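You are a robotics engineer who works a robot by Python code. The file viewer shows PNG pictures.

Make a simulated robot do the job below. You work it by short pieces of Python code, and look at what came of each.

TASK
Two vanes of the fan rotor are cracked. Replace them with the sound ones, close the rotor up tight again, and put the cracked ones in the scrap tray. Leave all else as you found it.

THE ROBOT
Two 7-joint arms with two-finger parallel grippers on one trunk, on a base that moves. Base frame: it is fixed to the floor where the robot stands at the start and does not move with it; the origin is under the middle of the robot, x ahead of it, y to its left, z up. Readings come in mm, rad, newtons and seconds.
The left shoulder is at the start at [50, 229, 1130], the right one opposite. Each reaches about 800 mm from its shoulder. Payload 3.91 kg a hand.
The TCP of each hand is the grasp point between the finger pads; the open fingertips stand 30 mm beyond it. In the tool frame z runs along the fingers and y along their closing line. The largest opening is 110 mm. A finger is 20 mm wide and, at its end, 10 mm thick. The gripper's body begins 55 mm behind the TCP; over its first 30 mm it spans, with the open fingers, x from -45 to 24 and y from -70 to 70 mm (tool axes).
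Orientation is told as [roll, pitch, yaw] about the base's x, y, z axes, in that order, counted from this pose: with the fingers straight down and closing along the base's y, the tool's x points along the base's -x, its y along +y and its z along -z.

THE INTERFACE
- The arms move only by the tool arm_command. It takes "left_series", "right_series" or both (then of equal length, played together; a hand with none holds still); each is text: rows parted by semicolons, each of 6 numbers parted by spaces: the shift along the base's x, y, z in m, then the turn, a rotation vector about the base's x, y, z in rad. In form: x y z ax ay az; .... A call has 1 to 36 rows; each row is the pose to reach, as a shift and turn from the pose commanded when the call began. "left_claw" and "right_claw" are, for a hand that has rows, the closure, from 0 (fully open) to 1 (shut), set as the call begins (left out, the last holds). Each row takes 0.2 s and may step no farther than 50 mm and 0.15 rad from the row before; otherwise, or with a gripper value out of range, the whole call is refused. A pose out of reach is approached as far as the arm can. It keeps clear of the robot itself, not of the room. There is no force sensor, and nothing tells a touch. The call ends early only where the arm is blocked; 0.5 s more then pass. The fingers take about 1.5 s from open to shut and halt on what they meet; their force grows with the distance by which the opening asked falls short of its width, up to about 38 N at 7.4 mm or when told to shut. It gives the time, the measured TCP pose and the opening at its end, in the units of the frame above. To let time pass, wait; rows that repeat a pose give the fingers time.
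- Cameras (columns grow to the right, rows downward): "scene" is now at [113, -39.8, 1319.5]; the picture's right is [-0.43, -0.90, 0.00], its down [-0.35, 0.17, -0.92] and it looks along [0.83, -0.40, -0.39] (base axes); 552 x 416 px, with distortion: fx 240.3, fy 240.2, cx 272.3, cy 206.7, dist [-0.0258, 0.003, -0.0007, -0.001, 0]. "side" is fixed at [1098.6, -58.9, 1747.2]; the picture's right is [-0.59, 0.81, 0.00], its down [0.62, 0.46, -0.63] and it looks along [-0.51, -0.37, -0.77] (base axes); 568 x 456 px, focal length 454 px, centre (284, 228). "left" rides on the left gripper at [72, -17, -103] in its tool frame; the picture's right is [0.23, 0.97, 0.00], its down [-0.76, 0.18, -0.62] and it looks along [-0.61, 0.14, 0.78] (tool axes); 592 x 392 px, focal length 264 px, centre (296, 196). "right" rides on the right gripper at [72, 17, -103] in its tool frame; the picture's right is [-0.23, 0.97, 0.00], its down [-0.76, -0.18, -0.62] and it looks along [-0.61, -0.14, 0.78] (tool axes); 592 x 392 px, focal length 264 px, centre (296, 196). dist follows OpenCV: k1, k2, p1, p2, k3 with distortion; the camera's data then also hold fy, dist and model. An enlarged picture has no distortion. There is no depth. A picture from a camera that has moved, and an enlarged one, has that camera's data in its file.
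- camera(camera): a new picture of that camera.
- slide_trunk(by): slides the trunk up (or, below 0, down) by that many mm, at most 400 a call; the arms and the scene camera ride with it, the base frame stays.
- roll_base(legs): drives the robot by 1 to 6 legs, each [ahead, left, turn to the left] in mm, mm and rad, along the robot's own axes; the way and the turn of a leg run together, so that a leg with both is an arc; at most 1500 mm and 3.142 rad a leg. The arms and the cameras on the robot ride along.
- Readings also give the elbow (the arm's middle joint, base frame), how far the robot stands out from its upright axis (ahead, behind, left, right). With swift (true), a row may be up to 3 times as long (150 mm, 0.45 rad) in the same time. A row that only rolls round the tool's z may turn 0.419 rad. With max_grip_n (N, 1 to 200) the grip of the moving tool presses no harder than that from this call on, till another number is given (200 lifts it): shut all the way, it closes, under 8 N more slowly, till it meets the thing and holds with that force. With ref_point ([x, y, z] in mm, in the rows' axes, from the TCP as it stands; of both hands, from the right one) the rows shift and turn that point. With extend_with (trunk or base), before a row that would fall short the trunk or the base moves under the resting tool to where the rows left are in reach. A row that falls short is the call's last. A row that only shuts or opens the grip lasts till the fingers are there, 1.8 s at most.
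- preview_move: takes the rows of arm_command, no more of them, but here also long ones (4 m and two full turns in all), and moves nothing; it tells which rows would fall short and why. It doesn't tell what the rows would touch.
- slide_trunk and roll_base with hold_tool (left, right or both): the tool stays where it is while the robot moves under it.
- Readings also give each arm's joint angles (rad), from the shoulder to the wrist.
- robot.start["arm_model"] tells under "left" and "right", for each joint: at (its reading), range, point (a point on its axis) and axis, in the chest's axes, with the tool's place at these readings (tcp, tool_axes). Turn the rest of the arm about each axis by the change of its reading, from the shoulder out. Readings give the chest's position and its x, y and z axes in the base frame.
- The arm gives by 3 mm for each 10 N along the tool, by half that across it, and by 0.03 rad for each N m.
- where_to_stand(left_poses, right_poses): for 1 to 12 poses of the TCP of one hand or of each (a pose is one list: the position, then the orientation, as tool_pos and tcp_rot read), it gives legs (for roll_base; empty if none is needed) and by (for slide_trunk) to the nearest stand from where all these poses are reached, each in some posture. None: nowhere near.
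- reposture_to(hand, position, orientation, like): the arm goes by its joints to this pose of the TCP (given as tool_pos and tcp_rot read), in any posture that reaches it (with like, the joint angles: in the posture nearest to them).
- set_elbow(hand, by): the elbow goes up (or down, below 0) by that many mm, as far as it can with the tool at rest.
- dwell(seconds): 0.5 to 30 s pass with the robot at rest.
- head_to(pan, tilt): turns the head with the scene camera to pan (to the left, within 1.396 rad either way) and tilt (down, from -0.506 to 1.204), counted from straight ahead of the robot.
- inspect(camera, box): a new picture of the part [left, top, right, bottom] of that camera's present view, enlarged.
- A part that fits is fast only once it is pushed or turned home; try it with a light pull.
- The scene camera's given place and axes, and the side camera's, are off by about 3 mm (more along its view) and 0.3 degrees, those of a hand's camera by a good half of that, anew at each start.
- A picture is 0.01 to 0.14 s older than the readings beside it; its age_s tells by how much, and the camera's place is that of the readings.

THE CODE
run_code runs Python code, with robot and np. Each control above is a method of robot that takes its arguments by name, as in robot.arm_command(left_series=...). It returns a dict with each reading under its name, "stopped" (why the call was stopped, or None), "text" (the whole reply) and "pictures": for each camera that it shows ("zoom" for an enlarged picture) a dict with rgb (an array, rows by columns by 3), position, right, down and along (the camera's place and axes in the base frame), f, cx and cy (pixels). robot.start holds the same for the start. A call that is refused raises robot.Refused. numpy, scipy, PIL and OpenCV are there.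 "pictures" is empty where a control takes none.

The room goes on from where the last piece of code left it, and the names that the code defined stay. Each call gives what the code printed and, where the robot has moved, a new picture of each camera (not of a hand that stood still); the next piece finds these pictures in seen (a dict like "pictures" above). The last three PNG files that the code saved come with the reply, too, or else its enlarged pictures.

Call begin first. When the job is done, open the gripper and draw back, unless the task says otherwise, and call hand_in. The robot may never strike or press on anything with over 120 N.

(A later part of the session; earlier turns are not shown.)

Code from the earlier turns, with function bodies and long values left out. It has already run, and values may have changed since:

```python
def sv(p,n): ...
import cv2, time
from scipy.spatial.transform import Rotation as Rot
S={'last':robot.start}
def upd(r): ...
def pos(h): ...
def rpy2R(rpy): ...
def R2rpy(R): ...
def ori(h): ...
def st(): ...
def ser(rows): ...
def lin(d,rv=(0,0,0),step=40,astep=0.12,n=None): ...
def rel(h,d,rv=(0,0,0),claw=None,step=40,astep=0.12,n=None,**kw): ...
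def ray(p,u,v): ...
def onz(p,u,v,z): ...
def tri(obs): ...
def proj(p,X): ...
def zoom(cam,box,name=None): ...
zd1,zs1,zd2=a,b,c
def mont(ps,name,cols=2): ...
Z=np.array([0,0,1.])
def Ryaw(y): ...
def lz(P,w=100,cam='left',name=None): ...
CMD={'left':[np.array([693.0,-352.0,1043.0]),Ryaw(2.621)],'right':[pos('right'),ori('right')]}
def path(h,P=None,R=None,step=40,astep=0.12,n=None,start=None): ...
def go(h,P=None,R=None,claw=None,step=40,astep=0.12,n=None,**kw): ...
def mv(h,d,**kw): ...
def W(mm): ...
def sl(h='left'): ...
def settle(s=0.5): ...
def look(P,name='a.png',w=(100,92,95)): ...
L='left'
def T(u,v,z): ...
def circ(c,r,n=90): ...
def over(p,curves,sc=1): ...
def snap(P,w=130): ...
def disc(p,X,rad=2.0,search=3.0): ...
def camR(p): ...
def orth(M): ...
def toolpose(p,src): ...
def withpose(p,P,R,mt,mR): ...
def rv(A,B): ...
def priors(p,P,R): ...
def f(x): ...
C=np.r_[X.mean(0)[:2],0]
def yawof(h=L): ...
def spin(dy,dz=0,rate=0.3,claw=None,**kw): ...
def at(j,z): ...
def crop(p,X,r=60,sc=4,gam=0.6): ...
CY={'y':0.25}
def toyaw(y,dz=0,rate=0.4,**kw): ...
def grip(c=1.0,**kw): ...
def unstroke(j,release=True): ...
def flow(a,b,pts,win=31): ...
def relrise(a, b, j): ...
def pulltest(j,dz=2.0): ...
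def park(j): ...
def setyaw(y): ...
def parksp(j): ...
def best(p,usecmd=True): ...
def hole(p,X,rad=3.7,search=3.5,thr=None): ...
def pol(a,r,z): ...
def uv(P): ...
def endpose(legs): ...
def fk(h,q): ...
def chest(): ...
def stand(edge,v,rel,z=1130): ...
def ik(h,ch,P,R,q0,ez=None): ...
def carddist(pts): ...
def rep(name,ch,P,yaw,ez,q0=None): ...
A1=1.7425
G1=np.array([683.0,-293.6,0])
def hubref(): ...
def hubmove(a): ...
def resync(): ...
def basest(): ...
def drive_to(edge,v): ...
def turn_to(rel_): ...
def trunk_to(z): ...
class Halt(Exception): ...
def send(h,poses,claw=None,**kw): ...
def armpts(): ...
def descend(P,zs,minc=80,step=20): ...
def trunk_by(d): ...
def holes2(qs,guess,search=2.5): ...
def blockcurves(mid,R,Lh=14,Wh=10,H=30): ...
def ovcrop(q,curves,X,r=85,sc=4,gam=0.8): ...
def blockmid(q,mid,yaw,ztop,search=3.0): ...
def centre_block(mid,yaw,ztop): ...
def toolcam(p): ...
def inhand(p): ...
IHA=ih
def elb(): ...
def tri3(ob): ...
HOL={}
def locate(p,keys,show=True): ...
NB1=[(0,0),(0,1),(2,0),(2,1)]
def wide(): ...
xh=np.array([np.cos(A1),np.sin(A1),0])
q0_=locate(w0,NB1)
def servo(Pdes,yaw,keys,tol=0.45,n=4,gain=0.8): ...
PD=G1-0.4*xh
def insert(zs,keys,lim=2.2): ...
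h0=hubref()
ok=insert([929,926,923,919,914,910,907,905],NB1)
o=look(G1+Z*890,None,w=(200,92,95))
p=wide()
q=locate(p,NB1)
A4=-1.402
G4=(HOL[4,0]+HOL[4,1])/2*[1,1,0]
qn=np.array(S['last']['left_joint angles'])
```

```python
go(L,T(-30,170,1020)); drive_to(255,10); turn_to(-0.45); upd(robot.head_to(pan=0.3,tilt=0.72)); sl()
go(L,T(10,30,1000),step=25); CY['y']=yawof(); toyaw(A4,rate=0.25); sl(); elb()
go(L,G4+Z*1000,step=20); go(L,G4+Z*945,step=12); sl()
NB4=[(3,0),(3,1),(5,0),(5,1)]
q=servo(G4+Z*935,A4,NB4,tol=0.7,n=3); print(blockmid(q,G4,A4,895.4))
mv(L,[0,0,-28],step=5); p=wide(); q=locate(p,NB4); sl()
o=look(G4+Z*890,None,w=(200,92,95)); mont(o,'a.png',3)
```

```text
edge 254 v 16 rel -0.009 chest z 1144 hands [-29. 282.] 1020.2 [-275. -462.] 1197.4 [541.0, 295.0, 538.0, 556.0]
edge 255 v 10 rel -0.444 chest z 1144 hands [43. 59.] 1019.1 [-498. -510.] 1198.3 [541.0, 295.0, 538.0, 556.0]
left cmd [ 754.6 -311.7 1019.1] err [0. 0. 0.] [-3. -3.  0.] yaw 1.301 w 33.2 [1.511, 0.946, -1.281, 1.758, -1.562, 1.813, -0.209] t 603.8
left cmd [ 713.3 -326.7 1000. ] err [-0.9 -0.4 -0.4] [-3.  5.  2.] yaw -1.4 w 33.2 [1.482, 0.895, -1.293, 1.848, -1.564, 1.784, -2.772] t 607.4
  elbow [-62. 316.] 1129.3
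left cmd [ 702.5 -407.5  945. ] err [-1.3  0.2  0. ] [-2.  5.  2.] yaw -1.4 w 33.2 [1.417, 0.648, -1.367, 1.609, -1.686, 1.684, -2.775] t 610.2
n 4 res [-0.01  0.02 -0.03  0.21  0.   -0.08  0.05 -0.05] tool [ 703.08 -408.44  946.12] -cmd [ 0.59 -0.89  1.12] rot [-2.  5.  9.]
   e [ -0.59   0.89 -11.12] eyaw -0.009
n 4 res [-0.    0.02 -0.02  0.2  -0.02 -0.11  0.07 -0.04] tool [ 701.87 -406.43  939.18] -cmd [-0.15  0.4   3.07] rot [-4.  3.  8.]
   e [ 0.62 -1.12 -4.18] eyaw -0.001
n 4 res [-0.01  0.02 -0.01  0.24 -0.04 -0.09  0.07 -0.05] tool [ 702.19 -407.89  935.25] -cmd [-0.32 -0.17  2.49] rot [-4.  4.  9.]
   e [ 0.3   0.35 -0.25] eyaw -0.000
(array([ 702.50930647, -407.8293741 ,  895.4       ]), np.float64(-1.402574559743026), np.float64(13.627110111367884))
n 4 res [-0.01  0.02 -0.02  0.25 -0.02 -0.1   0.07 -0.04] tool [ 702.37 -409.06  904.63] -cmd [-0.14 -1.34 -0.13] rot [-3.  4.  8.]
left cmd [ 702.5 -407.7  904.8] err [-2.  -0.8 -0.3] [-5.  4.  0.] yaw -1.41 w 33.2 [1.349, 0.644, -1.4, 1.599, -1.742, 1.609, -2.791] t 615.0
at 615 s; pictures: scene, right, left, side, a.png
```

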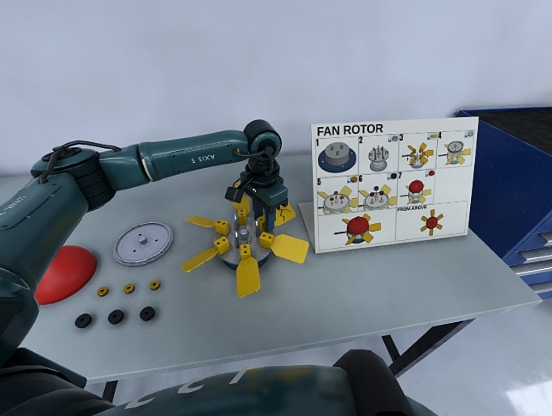

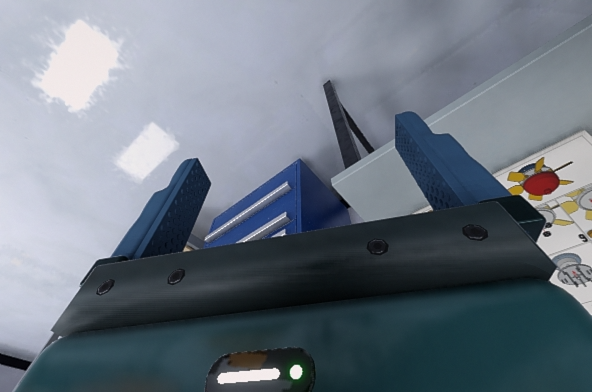

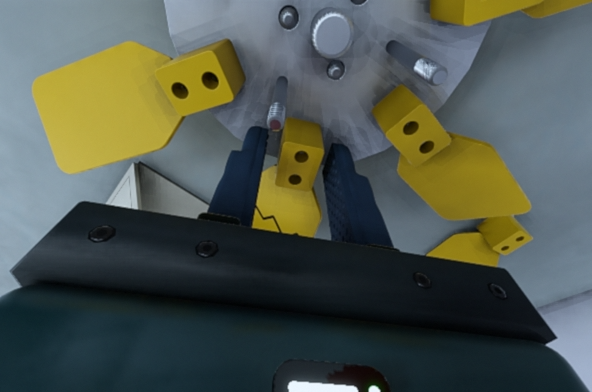

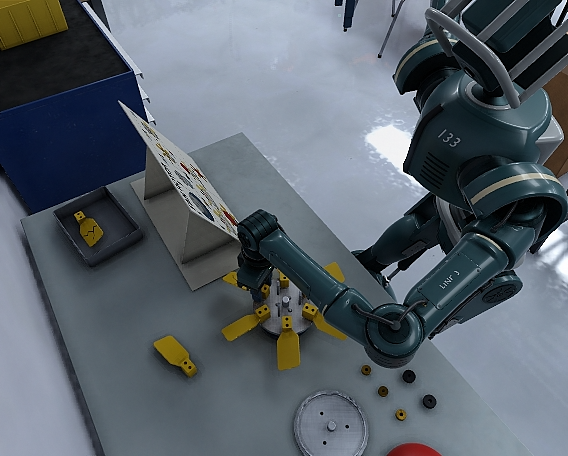

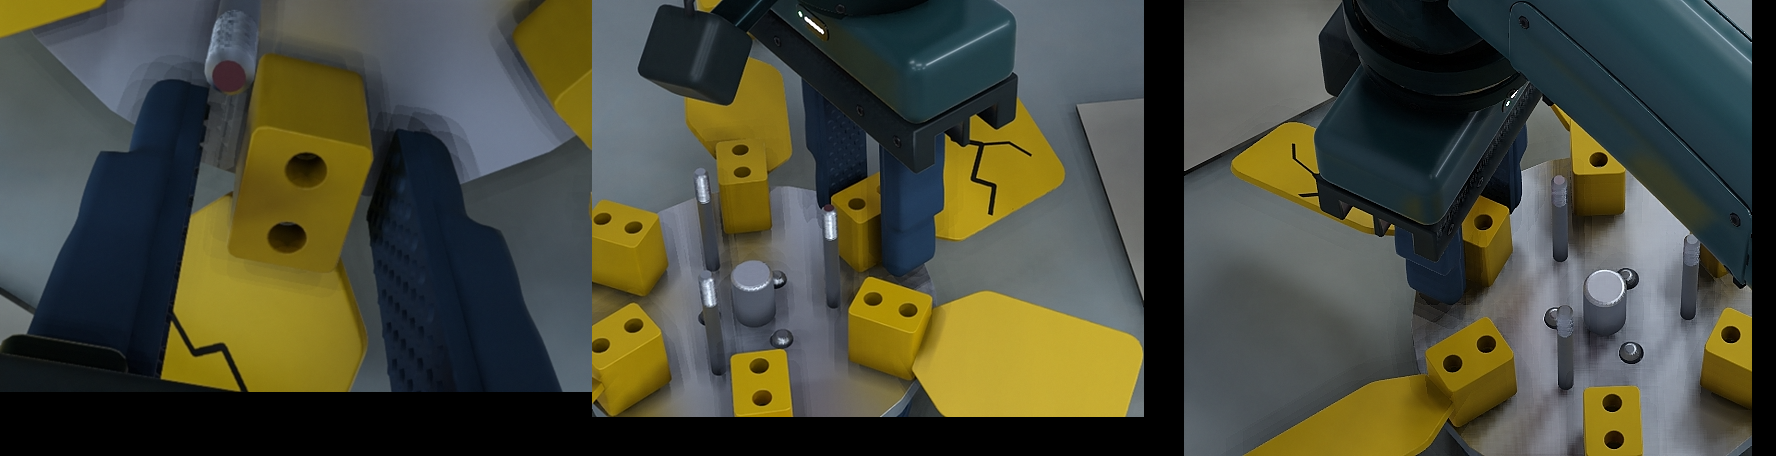

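```python
p,off,P=centre_block(G4,A4,895.4)
go(L,CMD[L][0]+off*0.9+Z*1.2); p,off,P=centre_block(G4,A4,895.4)
def hubmove(a,ks=(0,5,2)):
    b=hubref(); return np.round(flow(a,b,[proj(a,pol(0.693+k*np.pi/3,58,897)+[.8,-2,0]) for k in ks],41).astype(float),1).tolist()
h0=hubref(); grip(1.0); p=wide(); locate(p,NB4); print(hubmove(h0)); VR4={}
for z in (912,920,928,935,950):
    go(L,np.r_[CMD[L][0][:2],z],step=2); VR4[z]=wide(); locate(VR4[z],NB4); m=hubmove(h0); print(m)
    if np.abs(m).max()>4: break
ih4=snap(pos(L)-Z*25,200)
mont([VR4[z],ovcrop(toolcam(ih4),blockcurves(np.array([0,0,-10.6]),np.eye(3),13.5,9.5,29.5),[0,0,-20],130,2)],'a.png')
```

```text
mid [ 701.58 -407.02  895.4 ] yaw -1.416 len 13.64 tool [ 701.7 -408.7  904.1] offset [-0.11  1.75] tool yaw -1.409
mid [ 701.24 -407.06  895.4 ] yaw -1.350 len 12.48 tool [ 702.2 -407.   904.6] offset [-0.89  0.03] tool yaw -1.409
n 4 res [-0.02  0.02 -0.01  0.25 -0.03 -0.13  0.09 -0.02] tool [ 702.61 -407.4   906.12] -cmd [ 0.2  -1.26  0.15] rot [-3.  4.  8.]
[[-0.0, -0.0], [-0.1, 0.0], [0.1, -0.2]]
n 4 res [-0.01  0.02 -0.02  0.26 -0.01 -0.1   0.05 -0.04] tool [ 702.82 -407.35  912.95] -cmd [ 0.4  -1.2   0.95] rot [-3.  4.  6.]
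[[0.1, 0.1], [-0.0, 0.3], [0.4, -5.9]]
at 620 s; pictures: scene, left, side, a.png
```

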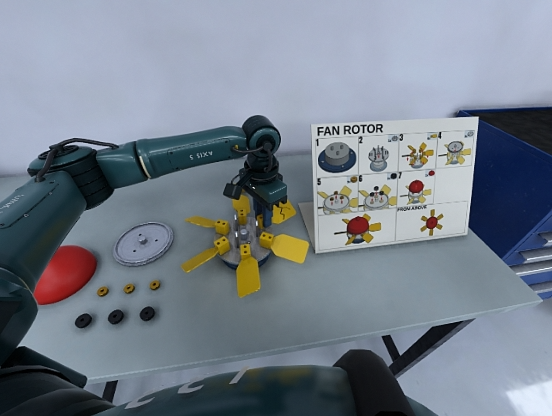

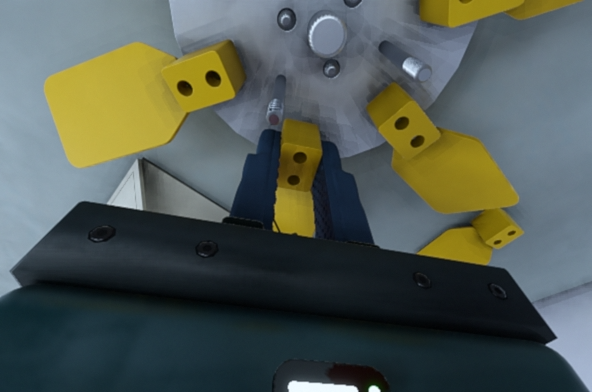

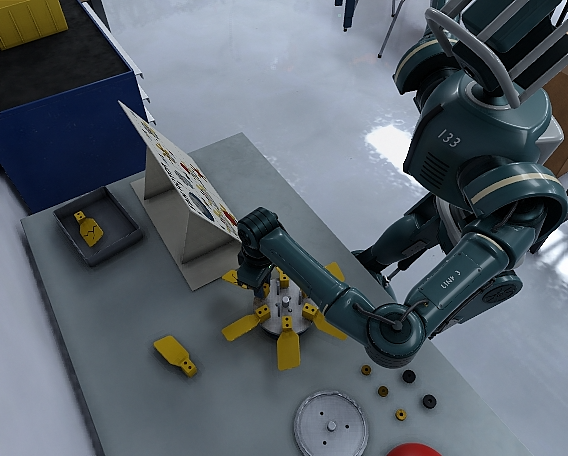

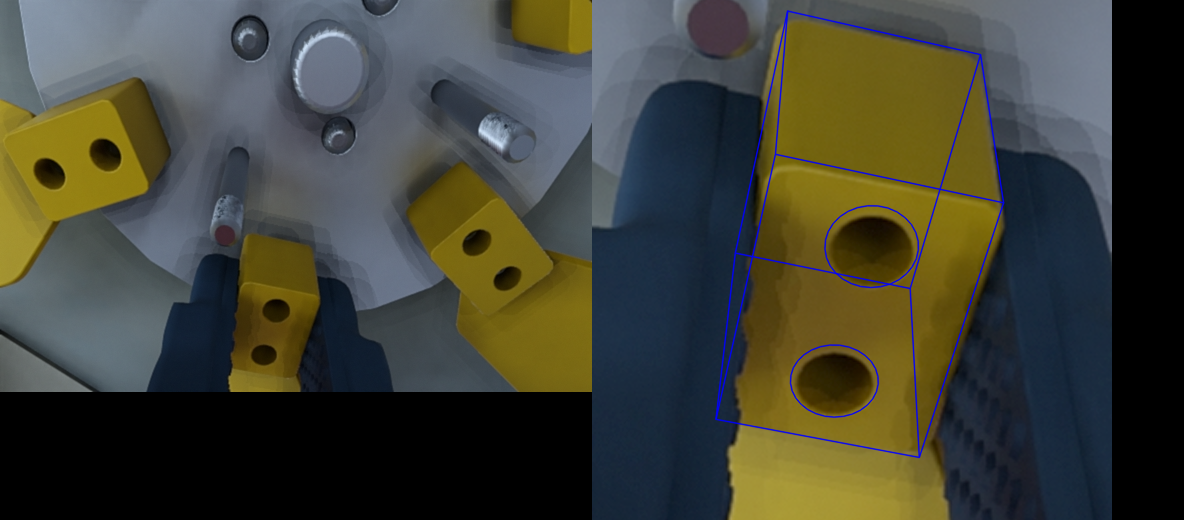

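```python
for z in (920,928,935,950):
    go(L,np.r_[CMD[L][0][:2],z],step=2); VR4[z]=wide(); locate(VR4[z],NB4); m=hubmove(h0,(0,5)); print(m)
    if np.abs(m).max()>4: raise Halt()
x4=np.array([np.cos(A4),np.sin(A4),0])
go(L,np.r_[CMD[L][0][:2],962],step=6); mv(L,x4*16,step=8); w4=wide(); q4_=locate(w4,NB4); sv(w4,'a.png')
go(L,np.r_[CMD[L][0][:2],1000],step=15); go(L,T(20,100,1010),step=25); sl()
```

```text
n 4 res [ 0.02 -0.05 -0.02  0.12 -0.06 -0.06  0.06  0.04] tool [ 703.06 -407.72  920.64] -cmd [ 0.64 -1.57  0.64] rot [-1.  5.  2.]
[[0.5, 0.1], [-0.1, 0.8]]
n 4 res [-0.01 -0.05 -0.01  0.17 -0.05 -0.06  0.05  0.01] tool [ 702.83 -407.26  929.45] -cmd [ 0.41 -1.12  1.45] rot [-2.  4.  3.]
[[0.4, 0.0], [-0.0, 0.7]]
n 4 res [-0.01 -0.05 -0.01  0.17 -0.04 -0.04  0.07 -0.01] tool [ 702.05 -406.76  936.24] -cmd [-0.37 -0.62  1.24] rot [-2.  4.  3.]
[[0.4, 0.0], [-0.0, 0.6]]
n 4 res [-0.01 -0.05 -0.01  0.18 -0.01 -0.07  0.04  0.03] tool [ 701.58 -407.44  951.72] -cmd [-0.84 -1.3   1.72] rot [-2.  4.  3.]
[[0.4, 0.0], [-0.1, 0.6]]
n 4 res [-0.02  0.   -0.02  0.15 -0.01 -0.08  0.05 -0.02] tool [ 704.46 -422.52  963.81] -cmd [-0.64 -0.6   1.81] rot [-2.  4.  3.]
left cmd [ 748.4 -265.3 1010. ] err [-0.4  2.2 -2.3] [-2.  5.  1.] yaw -1.409 w 19.5 [1.459, 1.105, -1.241, 1.909, -1.538, 1.801, -2.927] t 632.8
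at 633 s; pictures: scene, left, side, a.png
```

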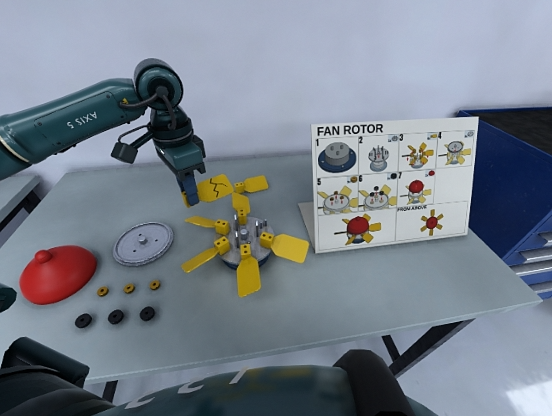

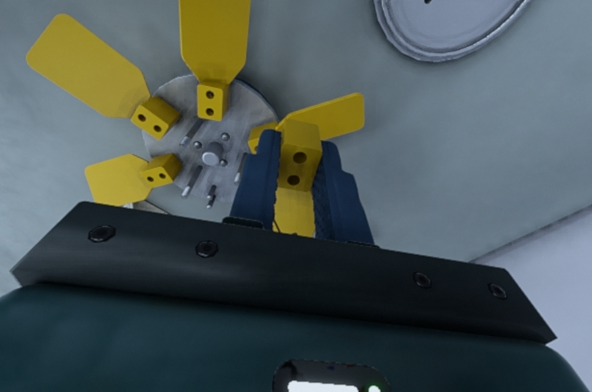

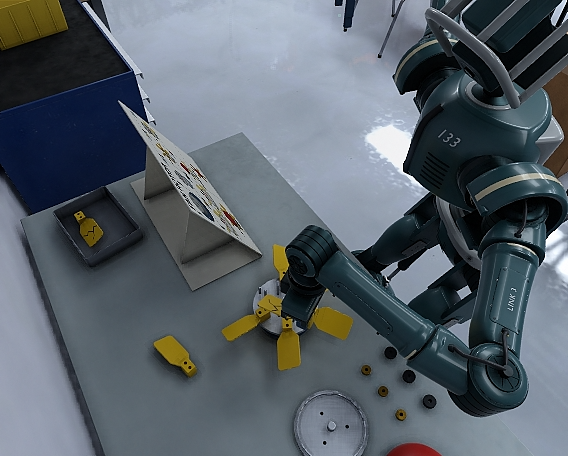

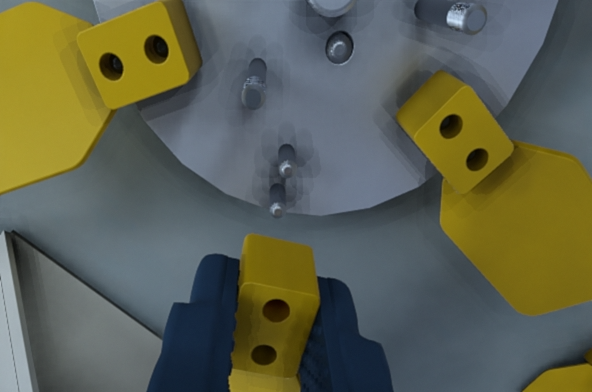

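```python
for z in(885,887): print(z,[(onz(q4_,u,v,z)-C).round(1)[:2].tolist() for u,v in((286.5,172),(277,212))])
CY['y']=yawof(); toyaw(1.0,rate=0.25)
go(L,T(29,405,1075),2.2,step=30); sl()
trunk_to(1250)
turn_to(-1.324); drive_to(252,-350); drive_to(209,-350); sl(); elb()
TP2=T(250,-514,0)
go(L,TP2+Z*1160,1.336,step=25); sl(); elb()
```

```text
885 [[8.6, -51.1], [11.0, -64.8]]
887 [[8.3, -50.6], [10.7, -64.1]]
left cmd [ 869.4   14.8 1075. ] err [-2.2  2.2  0.1] [-2. -4.  0.] yaw 2.2 w 19.5 [1.433, 1.733, -1.072, 1.644, -1.518, 1.927, -0.19] t 637.8
edge 255 v 10 rel -0.444 chest z 1252 hands [ 26. 404.] 1181.8 [-497. -510.] 1305.0 [399.0, 295.0, 637.0, 556.0]
edge 256 v 15 rel -1.324 chest z 1252 hands [ 140. -135.] 1182.1 [-898. -317.] 1304.4 [399.0, 295.0, 637.0, 556.0]
edge 251 v -361 rel -1.316 chest z 1252 hands [ 147. -507.] 1181.8 [-892. -693.] 1304.8 [399.0, 295.0, 637.0, 556.0]
edge 207 v -348 rel -1.321 chest z 1250 hands [ 186. -497.] 1181.4 [-852. -682.] 1304.5 [399.0, 295.0, 637.0, 556.0]
left cmd [ 682.3 -881.8 1181.4] err [0. 0. 0.] [-2. -1.  0.] yaw 1.322 w 19.5 [1.52, 1.724, -1.143, 1.642, -1.534, 1.943, -0.192] t 648.5
  elbow [  80. -239.] 1261.0
left cmd [ 735.6 -920.9 1160. ] err [ 1.7 -1.6 -0.7] [-4. -0. -6.] yaw 1.33 w 19.5 [1.47, 1.595, -1.145, 1.326, -1.649, 1.881, -0.391] t 649.6
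  elbow [  91. -277.] 1258.6
at 650 s; pictures: scene, right, left, side
```

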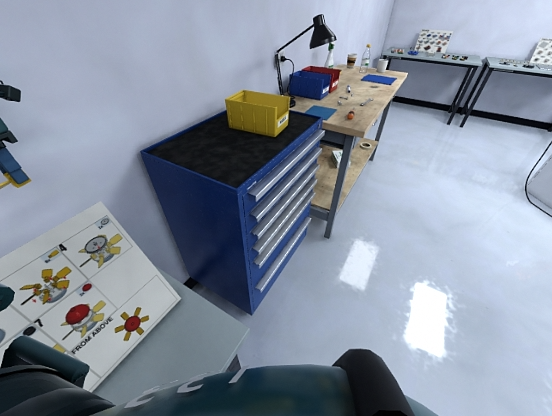

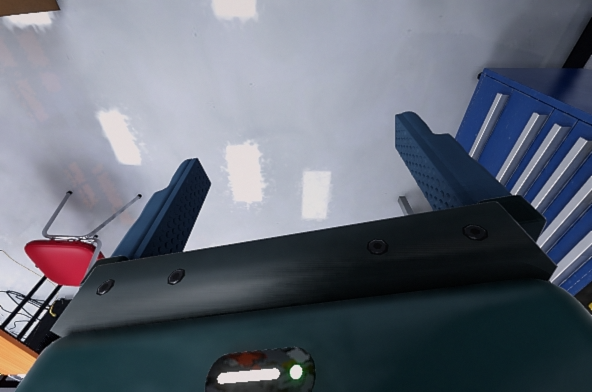

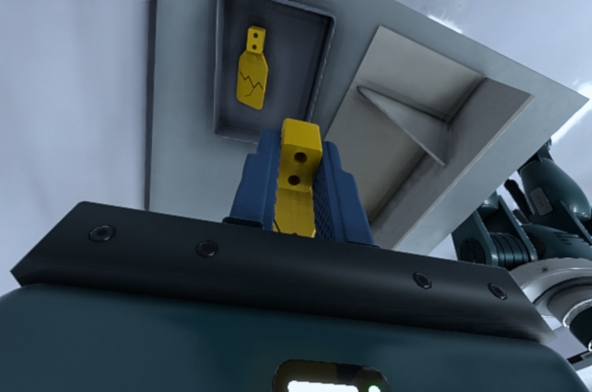

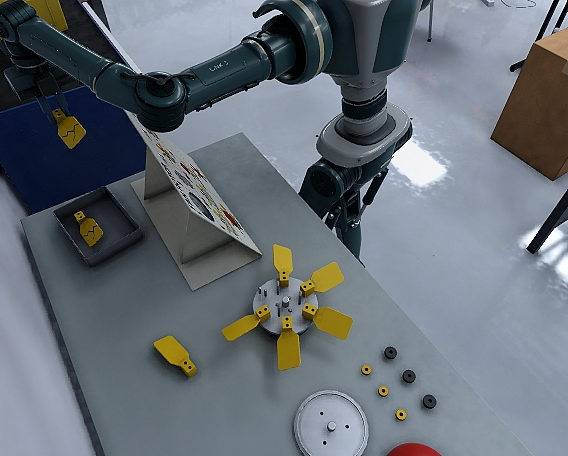

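```python
TP2=T(252,-514,0); go(L,TP2+Z*1160,1.34)
upd(robot.set_elbow(hand='left',by=110)); sl(); elb()
try: descend(TP2,[1100,1040,990,960,935,915])
except Halt: print('halt'); resync()
settle(); sl(); print(uv(pos(L)))
mont([lz(TP2+Z*850,350,'left'),zoom('side',[30,160,160,264])],'a.png')
```

```text
left cmd [ 737.5 -921.6 1160. ] err [ 1.7 -1.5  1.2] [-5. -2.  1.] yaw 1.341 w 19.5 [0.129, 1.95, -0.311, 1.318, -1.162, 1.503, -0.452] t 652.6
  elbow [  69. -275.] 1362.7
1100 elbow 1338.8 [252, 235] | 1040 elbow 1314.3 [227, 191] | 990 elbow 1282.1 [197, 155] | 960 elbow 1258.5 [174, 132] | 935 elbow 1239.7 [153, 113] | 915 elbow 1216.4 [133, 96] | 
left cmd [ 737.5 -921.6  915. ] err [-0.3 -0.4  1. ] [-5. -2.  1.] yaw 1.341 w 19.5 [0.073, 1.491, -0.452, 1.262, -1.532, 1.18, -0.396] t 658.8
left cmd [ 737.5 -921.6  915. ] err [-0.5 -0.1  1. ] [-5. -2.  1.] yaw 1.341 w 19.5 [0.072, 1.491, -0.452, 1.264, -1.532, 1.18, -0.396] t 659.3
[ 251.61338588 -514.24619603]
at 659 s; pictures: scene, left, side, a.png
```

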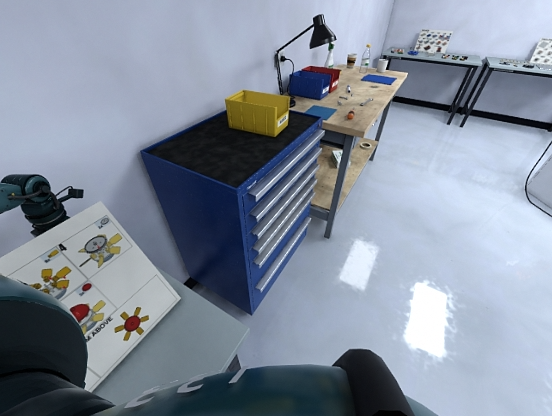

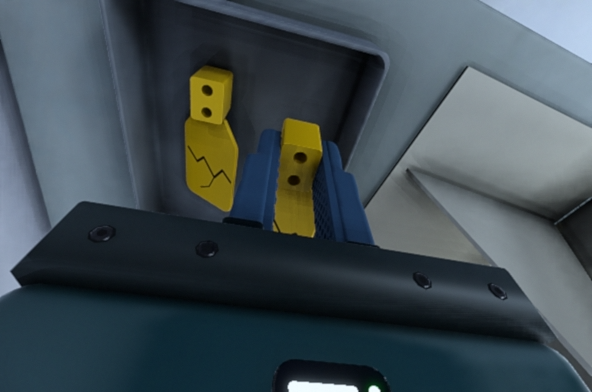

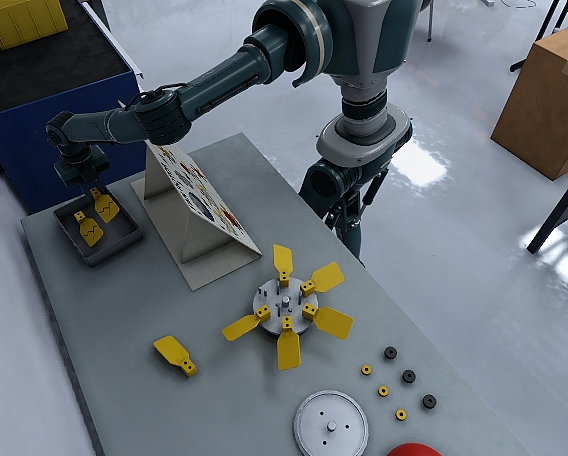

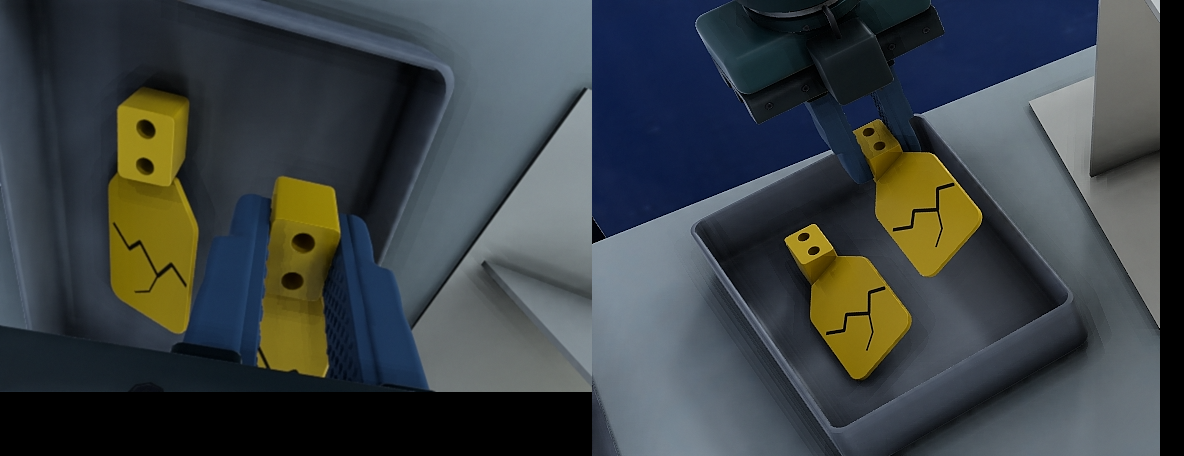

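```python
upd(robot.set_elbow(hand='left',by=70)); sl(); elb(); print(carddist(armpts()))
try: descend(TP2,[900,885],minc=90,step=8)
except Halt: print('halt'); resync()
settle(); sl(); print(uv(pos(L)))
mont([lz(TP2+Z*850,350,'left'),zoom('side',[30,160,160,264])],'a.png')
```

```text
left cmd [ 737.5 -921.6  915. ] err [-0.3 -1.7  4.1] [-5. -2.  1.] yaw 1.341 w 19.5 [1.061, 1.522, -1.553, 1.251, -1.428, 1.093, -0.407] t 662.4
  elbow [  94. -297.] 1243.3
[156, 106]
900 elbow 1237.5 [150, 98] | 885 elbow 1230.6 [144, 91] | 
left cmd [ 737.5 -921.6  885. ] err [0.2 0.7 1.4] [-4. -2.  1.] yaw 1.341 w 19.5 [1.0, 1.466, -1.583, 1.187, -1.389, 1.011, -0.433] t 664.0
left cmd [ 737.5 -921.6  885. ] err [0.3 0.7 1.7] [-5. -2.  1.] yaw 1.341 w 19.5 [1.0, 1.468, -1.583, 1.189, -1.389, 1.011, -0.433] t 664.5
[ 252.06165965 -513.20742242]
at 664 s; pictures: scene, left, side, a.png
```

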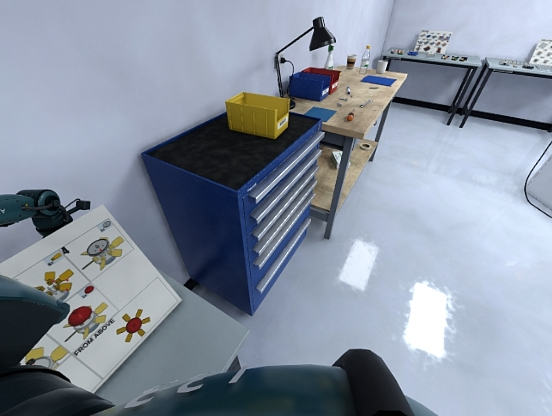

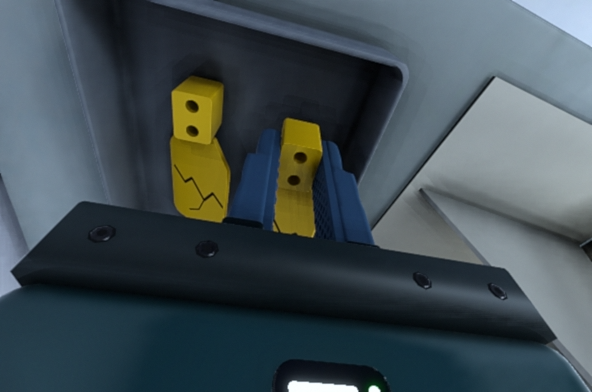

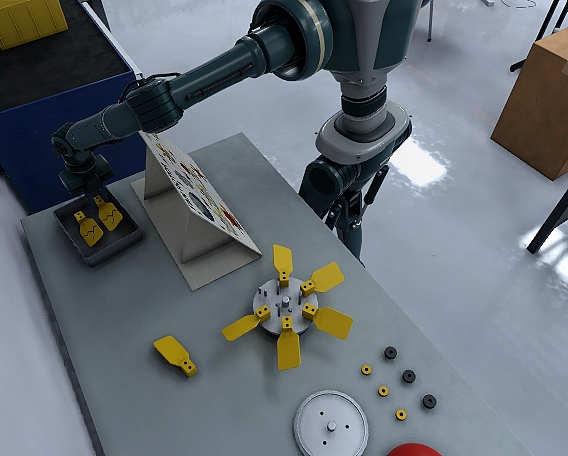

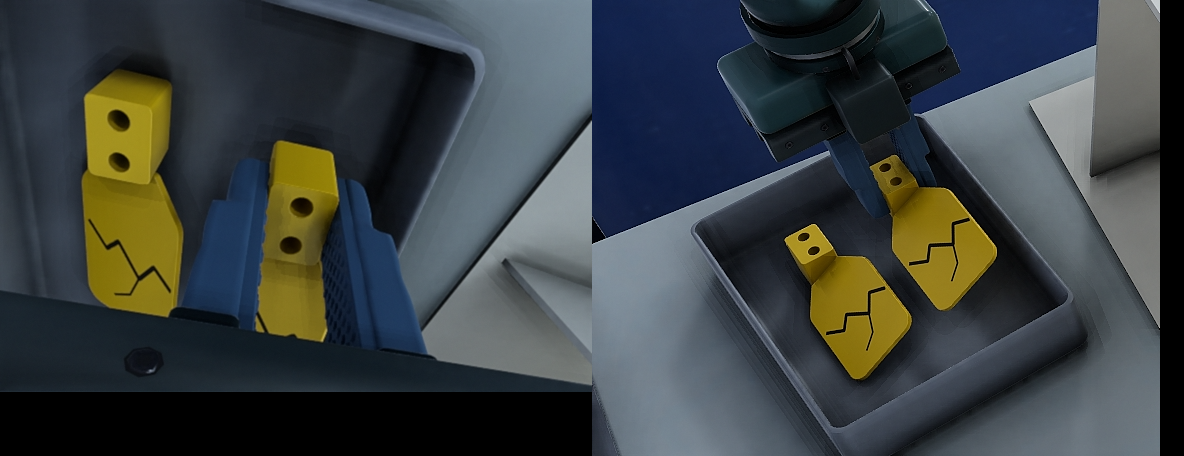

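```python
descend(TP2,[872,863.5],minc=74,step=5); settle(); sl()
grip(W(30)); settle(); a=[lz(TP2+Z*850,350,'left'),zoom('side',[30,160,160,264])]
descend(TP2,[885,920,980,1060,1160],minc=70,step=15)
b=[lz(TP2+Z*850,350,'left'),zoom('side',[30,160,160,264])]
mont(a+b,'a.png'); basest(); elb()
```

```text
872 elbow 1226.2 [139, 84] | 863.5 elbow 1225.0 [136, 80] | 
left cmd [ 737.5 -921.6  863.5] err [0.1 0.  1.6] [-2. -5. -1.] yaw 1.339 w 19.5 [0.96, 1.424, -1.597, 1.136, -1.365, 0.965, -0.454] t 666.1
left cmd [ 737.5 -921.6  863.5] err [0.2 0.2 1.5] [-0. -5. -1.] yaw 1.339 w 19.5 [0.962, 1.424, -1.597, 1.136, -1.367, 0.967, -0.452] t 666.6
885 elbow 1231.4 [144, 91] | 920 elbow 1240.9 [156, 109] | 980 elbow 1257.6 [171, 140] | 1060 elbow 1270.5 [182, 176] | 1160 elbow 1269.1 [182, 182] | 
left cmd [ 737.5 -921.6 1160. ] err [ 1.8 -0.9 -0.2] [-8.  2. -0.] yaw 1.34 w 30.5 [1.312, 1.606, -1.026, 1.33, -1.63, 1.845, -0.386] t 675.2
edge 207 v -348 rel -1.321 chest z 1260 hands [ 254. -514.] 1159.8 [-852. -683.] 1304.8 [432.0, 295.0, 697.0, 557.0]
  elbow [  91. -273.] 1269.1
at 675 s; pictures: scene, left, side, a.png
```

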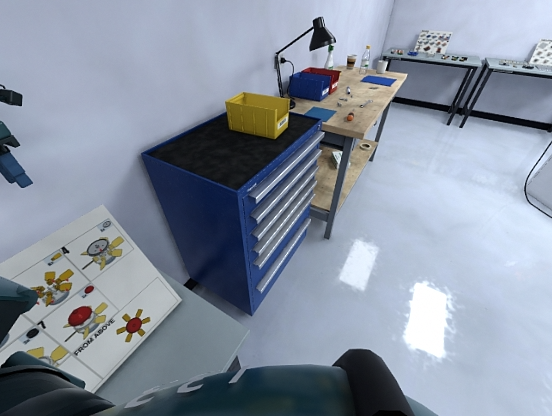

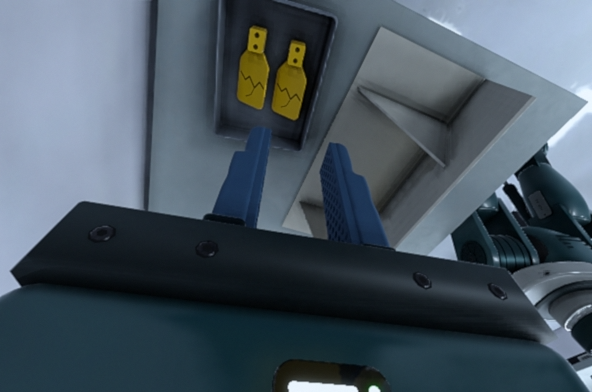

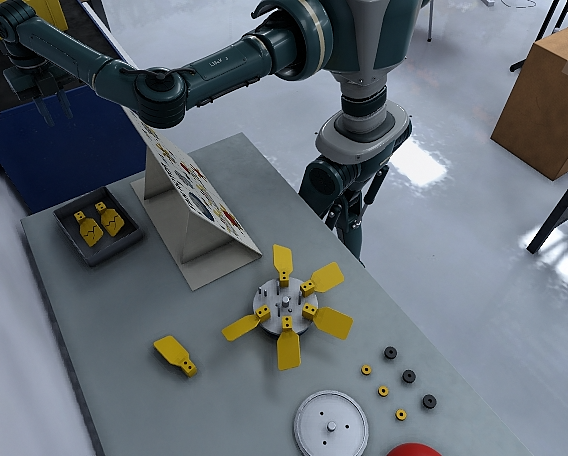

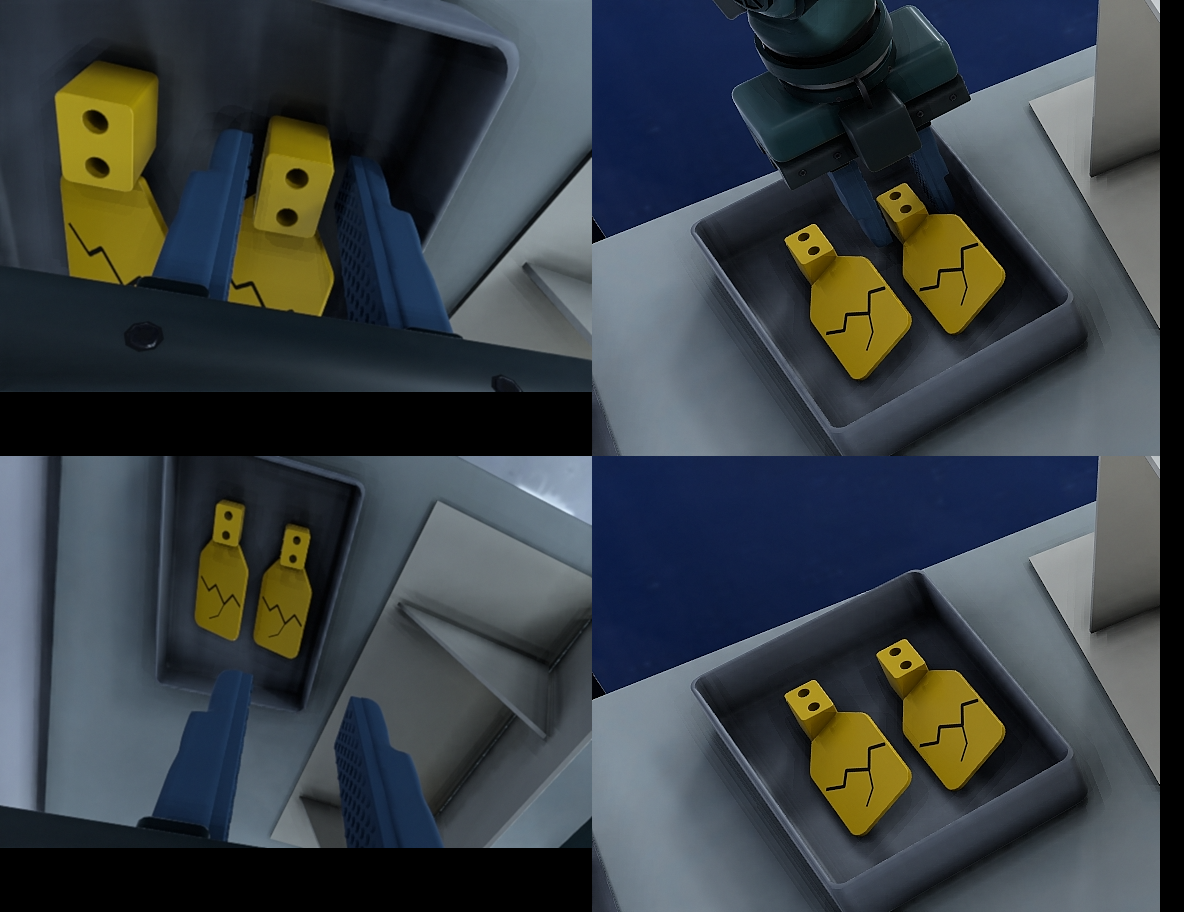

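```python
drive_to(209,-110)
z2=zoom('side',[30,160,270,310])
pts=[(237,105),(385,360),(550,277),(360,294),(272,145),(378,170),(260,210),(134,283)]
print(np.round(flow(zd2,z2,pts,21).astype(float),2).tolist())
mont([zd2,z2,cv2.absdiff(zd2['rgb'],z2['rgb'])*3],'a.png',3)
```

```text
edge 218 v -107 rel -1.311 chest z 1260 hands [ 250. -266.] 1159.3 [-853. -441.] 1305.6 [433.0, 295.0, 697.0, 557.0]
[[-0.07, 0.02], [0.04, 0.13], [0.09, 0.12], [0.19, 0.02], [0.1, 0.0], [-137.49, -222.3], [-0.03, 0.16], [0.05, 0.11]]
at 678 s; pictures: scene, right, left, side, a.png
```

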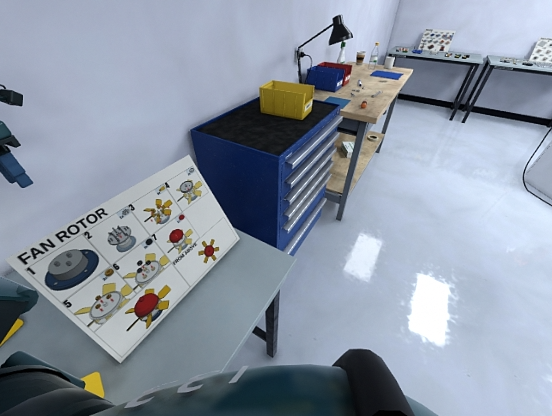

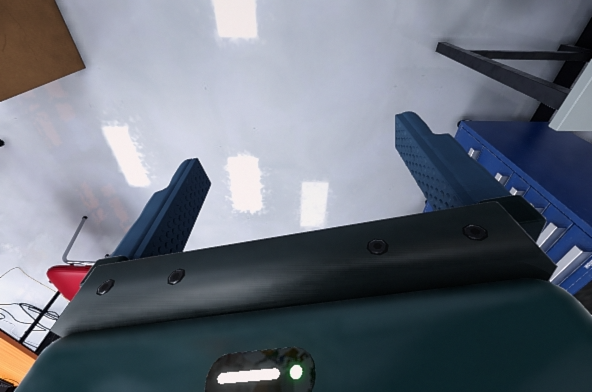

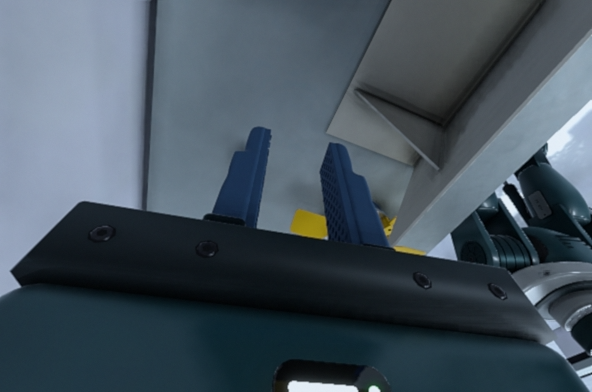

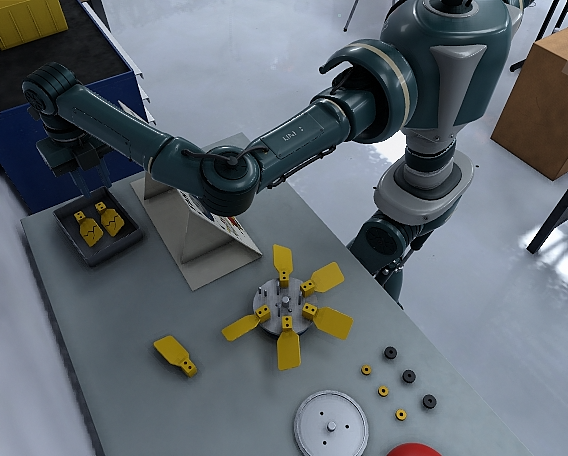

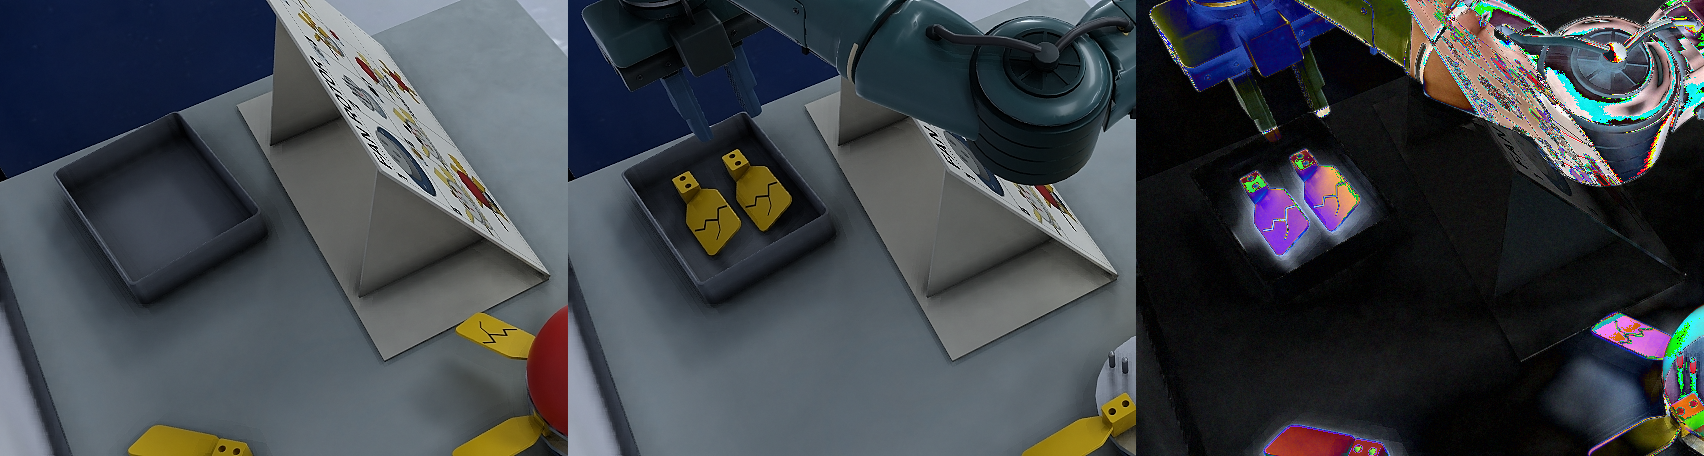

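```python
go(L,T(245,0,1150),step=30); sl(); elb()
trunk_to(1165)
GB=np.array([916.8,-434.5,0])
go(L,GB+Z*1000,claw=W(34),step=25); descend(GB,[920]); elb()
CY['y']=yawof(); BV=[]
for y in (1.44,3.0,4.58):
    toyaw(y,rate=0.25); BV.append(snap(GB+Z*845,200)); sl()
BB=[best(p,False) for p in BV]
mont(BV,'a.png',2)
HBs=holes2(BB,[GB+[0.9,6.9,849],GB+[-0.9,-6.9,849]],3.2)
```

```text
left cmd [ 920.6 -441.3 1150. ] err [ 0.6 -3.   1.4] [-7.  3. -0.] yaw 1.347 w 30.5 [1.372, 2.253, -1.309, 1.461, -1.452, 1.684, -0.873] t 680.2
  elbow [-19. 135.] 1306.4
edge 218 v -107 rel -1.311 chest z 1163 hands [246.  -1.] 1055.1 [-854. -442.] 1207.6 [295.0, 295.0, 761.0, 557.0]
920 elbow 1164.4 [307, 218] | 
left cmd [ 916.8 -434.5  920. ] err [-1.2 -0.5 -0.8] [-7. -0.  3.] yaw 1.347 w 34.5 [1.529, 2.271, -1.735, 1.517, -1.529, 1.372, -0.864] t 684.8
  elbow [-20. 146.] 1164.4
left cmd [ 916.8 -434.5  920. ] err [ 0.2  1.2 -1.7] [-5.  2. -0.] yaw 1.44 w 34.5 [1.524, 2.267, -1.738, 1.515, -1.525, 1.365, -0.77] t 685.7
left cmd [ 916.8 -434.5  920. ] err [-0.1 -1.5  0.7] [-1. -9.  3.] yaw 3.003 w 34.5 [1.482, 2.265, -1.721, 1.522, -1.506, 1.351, 0.798] t 688.0
left cmd [ 916.8 -434.5  920. ] err [ 0.  -0.1 -0.8] [ 6. -2.  3.] yaw -1.7 w 34.5 [1.473, 2.251, -1.749, 1.51, -1.497, 1.326, 2.377] t 690.3
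[array([290.1, 219.4]), array([271.1, 185.4]), array([310.1, 167.4])] [ 918.4 -427.1  848. ] [0.4, 0.6, 0.4]
[array([303.1, 162.9]), array([330.4, 197.3]), array([296.8, 224.9])] [ 916.8 -441.2  848. ] [0.4, 0.5, 0.4]
mid [ 917.62 -434.15  847.99] len 14.13 yaw -1.688 pitch 0.005
at 690 s; pictures: scene, right, left, side, a.png
```

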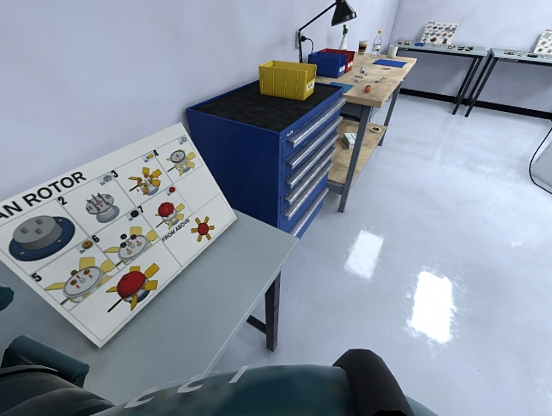

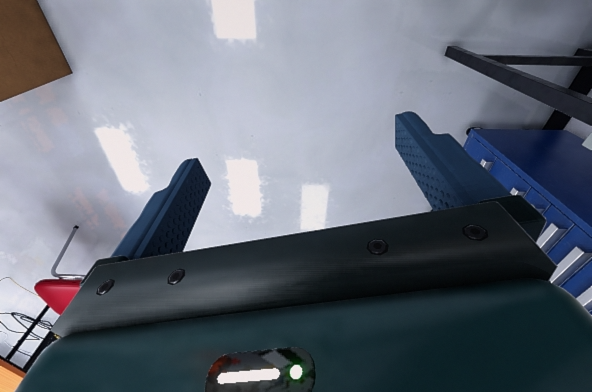

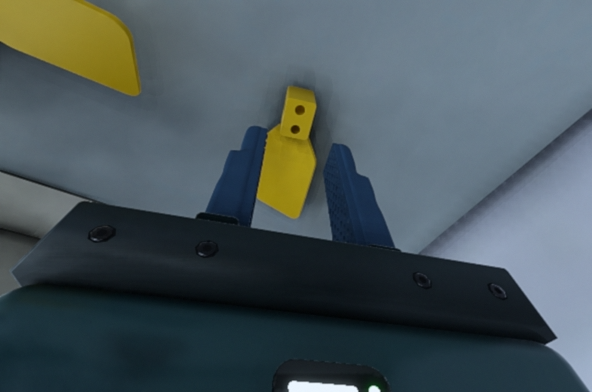

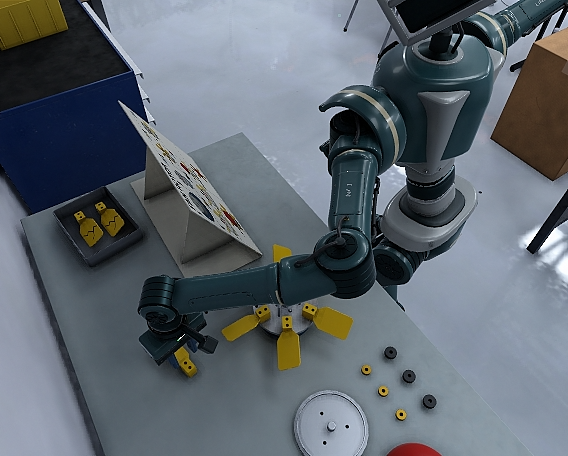

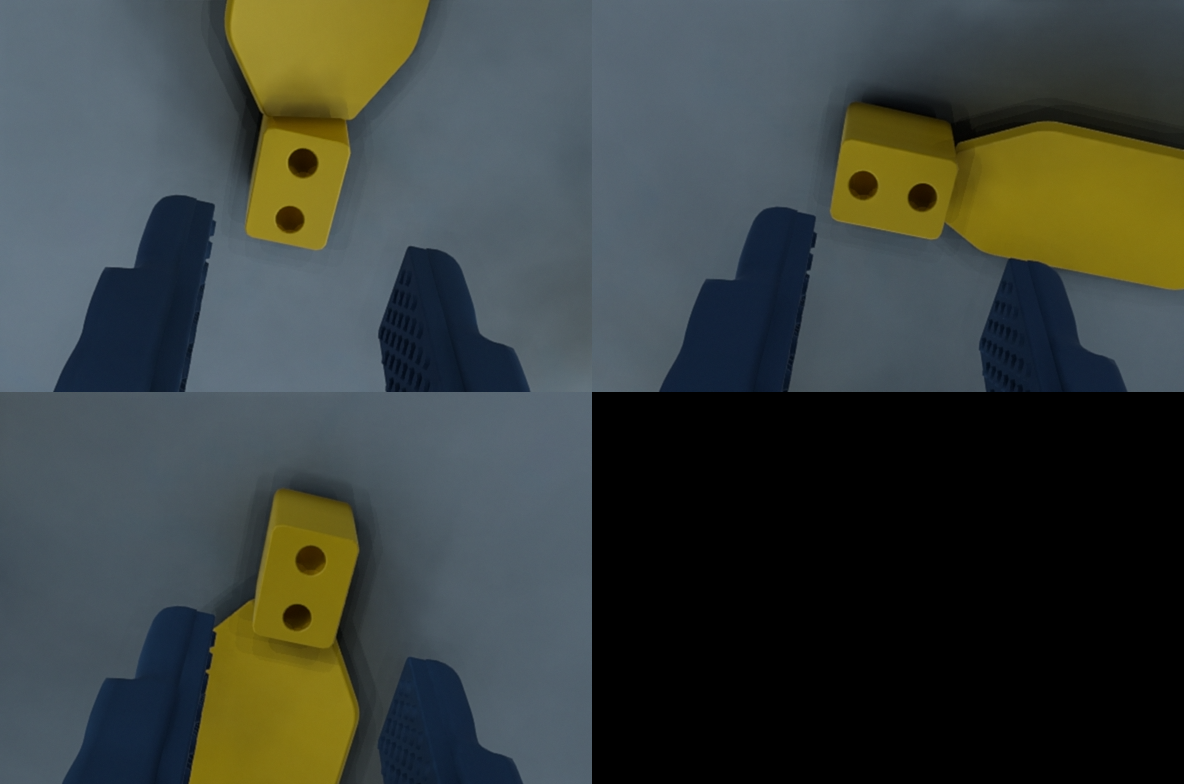

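```python
mB=[917.6,-434.15]; yB=-1.688
go(L,[917.6,-434.1,880],yB,step=10); CY['y']=yB+2*np.pi
p,off,P=centre_block(mB,yB,849.3)
go(L,CMD[L][0]+off*0.7+Z*(860.5-P[2]),step=4); p,off,P=centre_block(mB,yB,849.3); sl()
if np.linalg.norm(off)>0.8:
    go(L,CMD[L][0]+off*0.7); p,off,P=centre_block(mB,yB,849.3); sl()
grip(1.0); settle(); sl()
descend(CMD[L][0],[875,930,1020],step=12)
IHB=snap(pos(L)-Z*25,200)
mont([ovcrop(toolcam(p),blockcurves(np.array([0,0,-10.6]),np.eye(3),13.5,9.5,29.5),[0,0,-20],130,2) for p in(IHA,ih4,IHB)],'a.png',3)
```

```text
mid [ 917.58 -432.72  849.3 ] yaw -1.679 len 14.24 tool [ 917.4 -435.   879.5] offset [0.18 1.99] tool yaw -1.682
mid [ 917.31 -433.16  849.3 ] yaw -1.678 len 14.32 tool [ 918.  -433.7  859.8] offset [-0.71  0.35] tool yaw -1.683
left cmd [ 917.7 -432.7  861. ] err [ 0.3 -0.7 -1.6] [10. -0.  6.] yaw -1.682 w 34.5 [1.532, 2.203, -1.944, 1.45, -1.501, 1.18, 2.381] t 693.9
left cmd [ 917.7 -432.7  861. ] err [ 0.2  0.  -1.5] [10. -0.  6.] yaw -1.682 w 19.5 [1.532, 2.204, -1.944, 1.452, -1.501, 1.178, 2.381] t 695.2
875 elbow 1171.8 [302, 217] | 930 elbow 1186.0 [309, 219] | 1020 elbow 1208.7 [316, 247] | 
left cmd [ 917.7 -432.7 1020. ] err [ 0.2 -0.7 -0.6] [10. -0.  6.] yaw -1.682 w 19.5 [1.365, 2.292, -1.435, 1.517, -1.44, 1.566, 2.384] t 699.6
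at 700 s; pictures: scene, left, side, a.png
```

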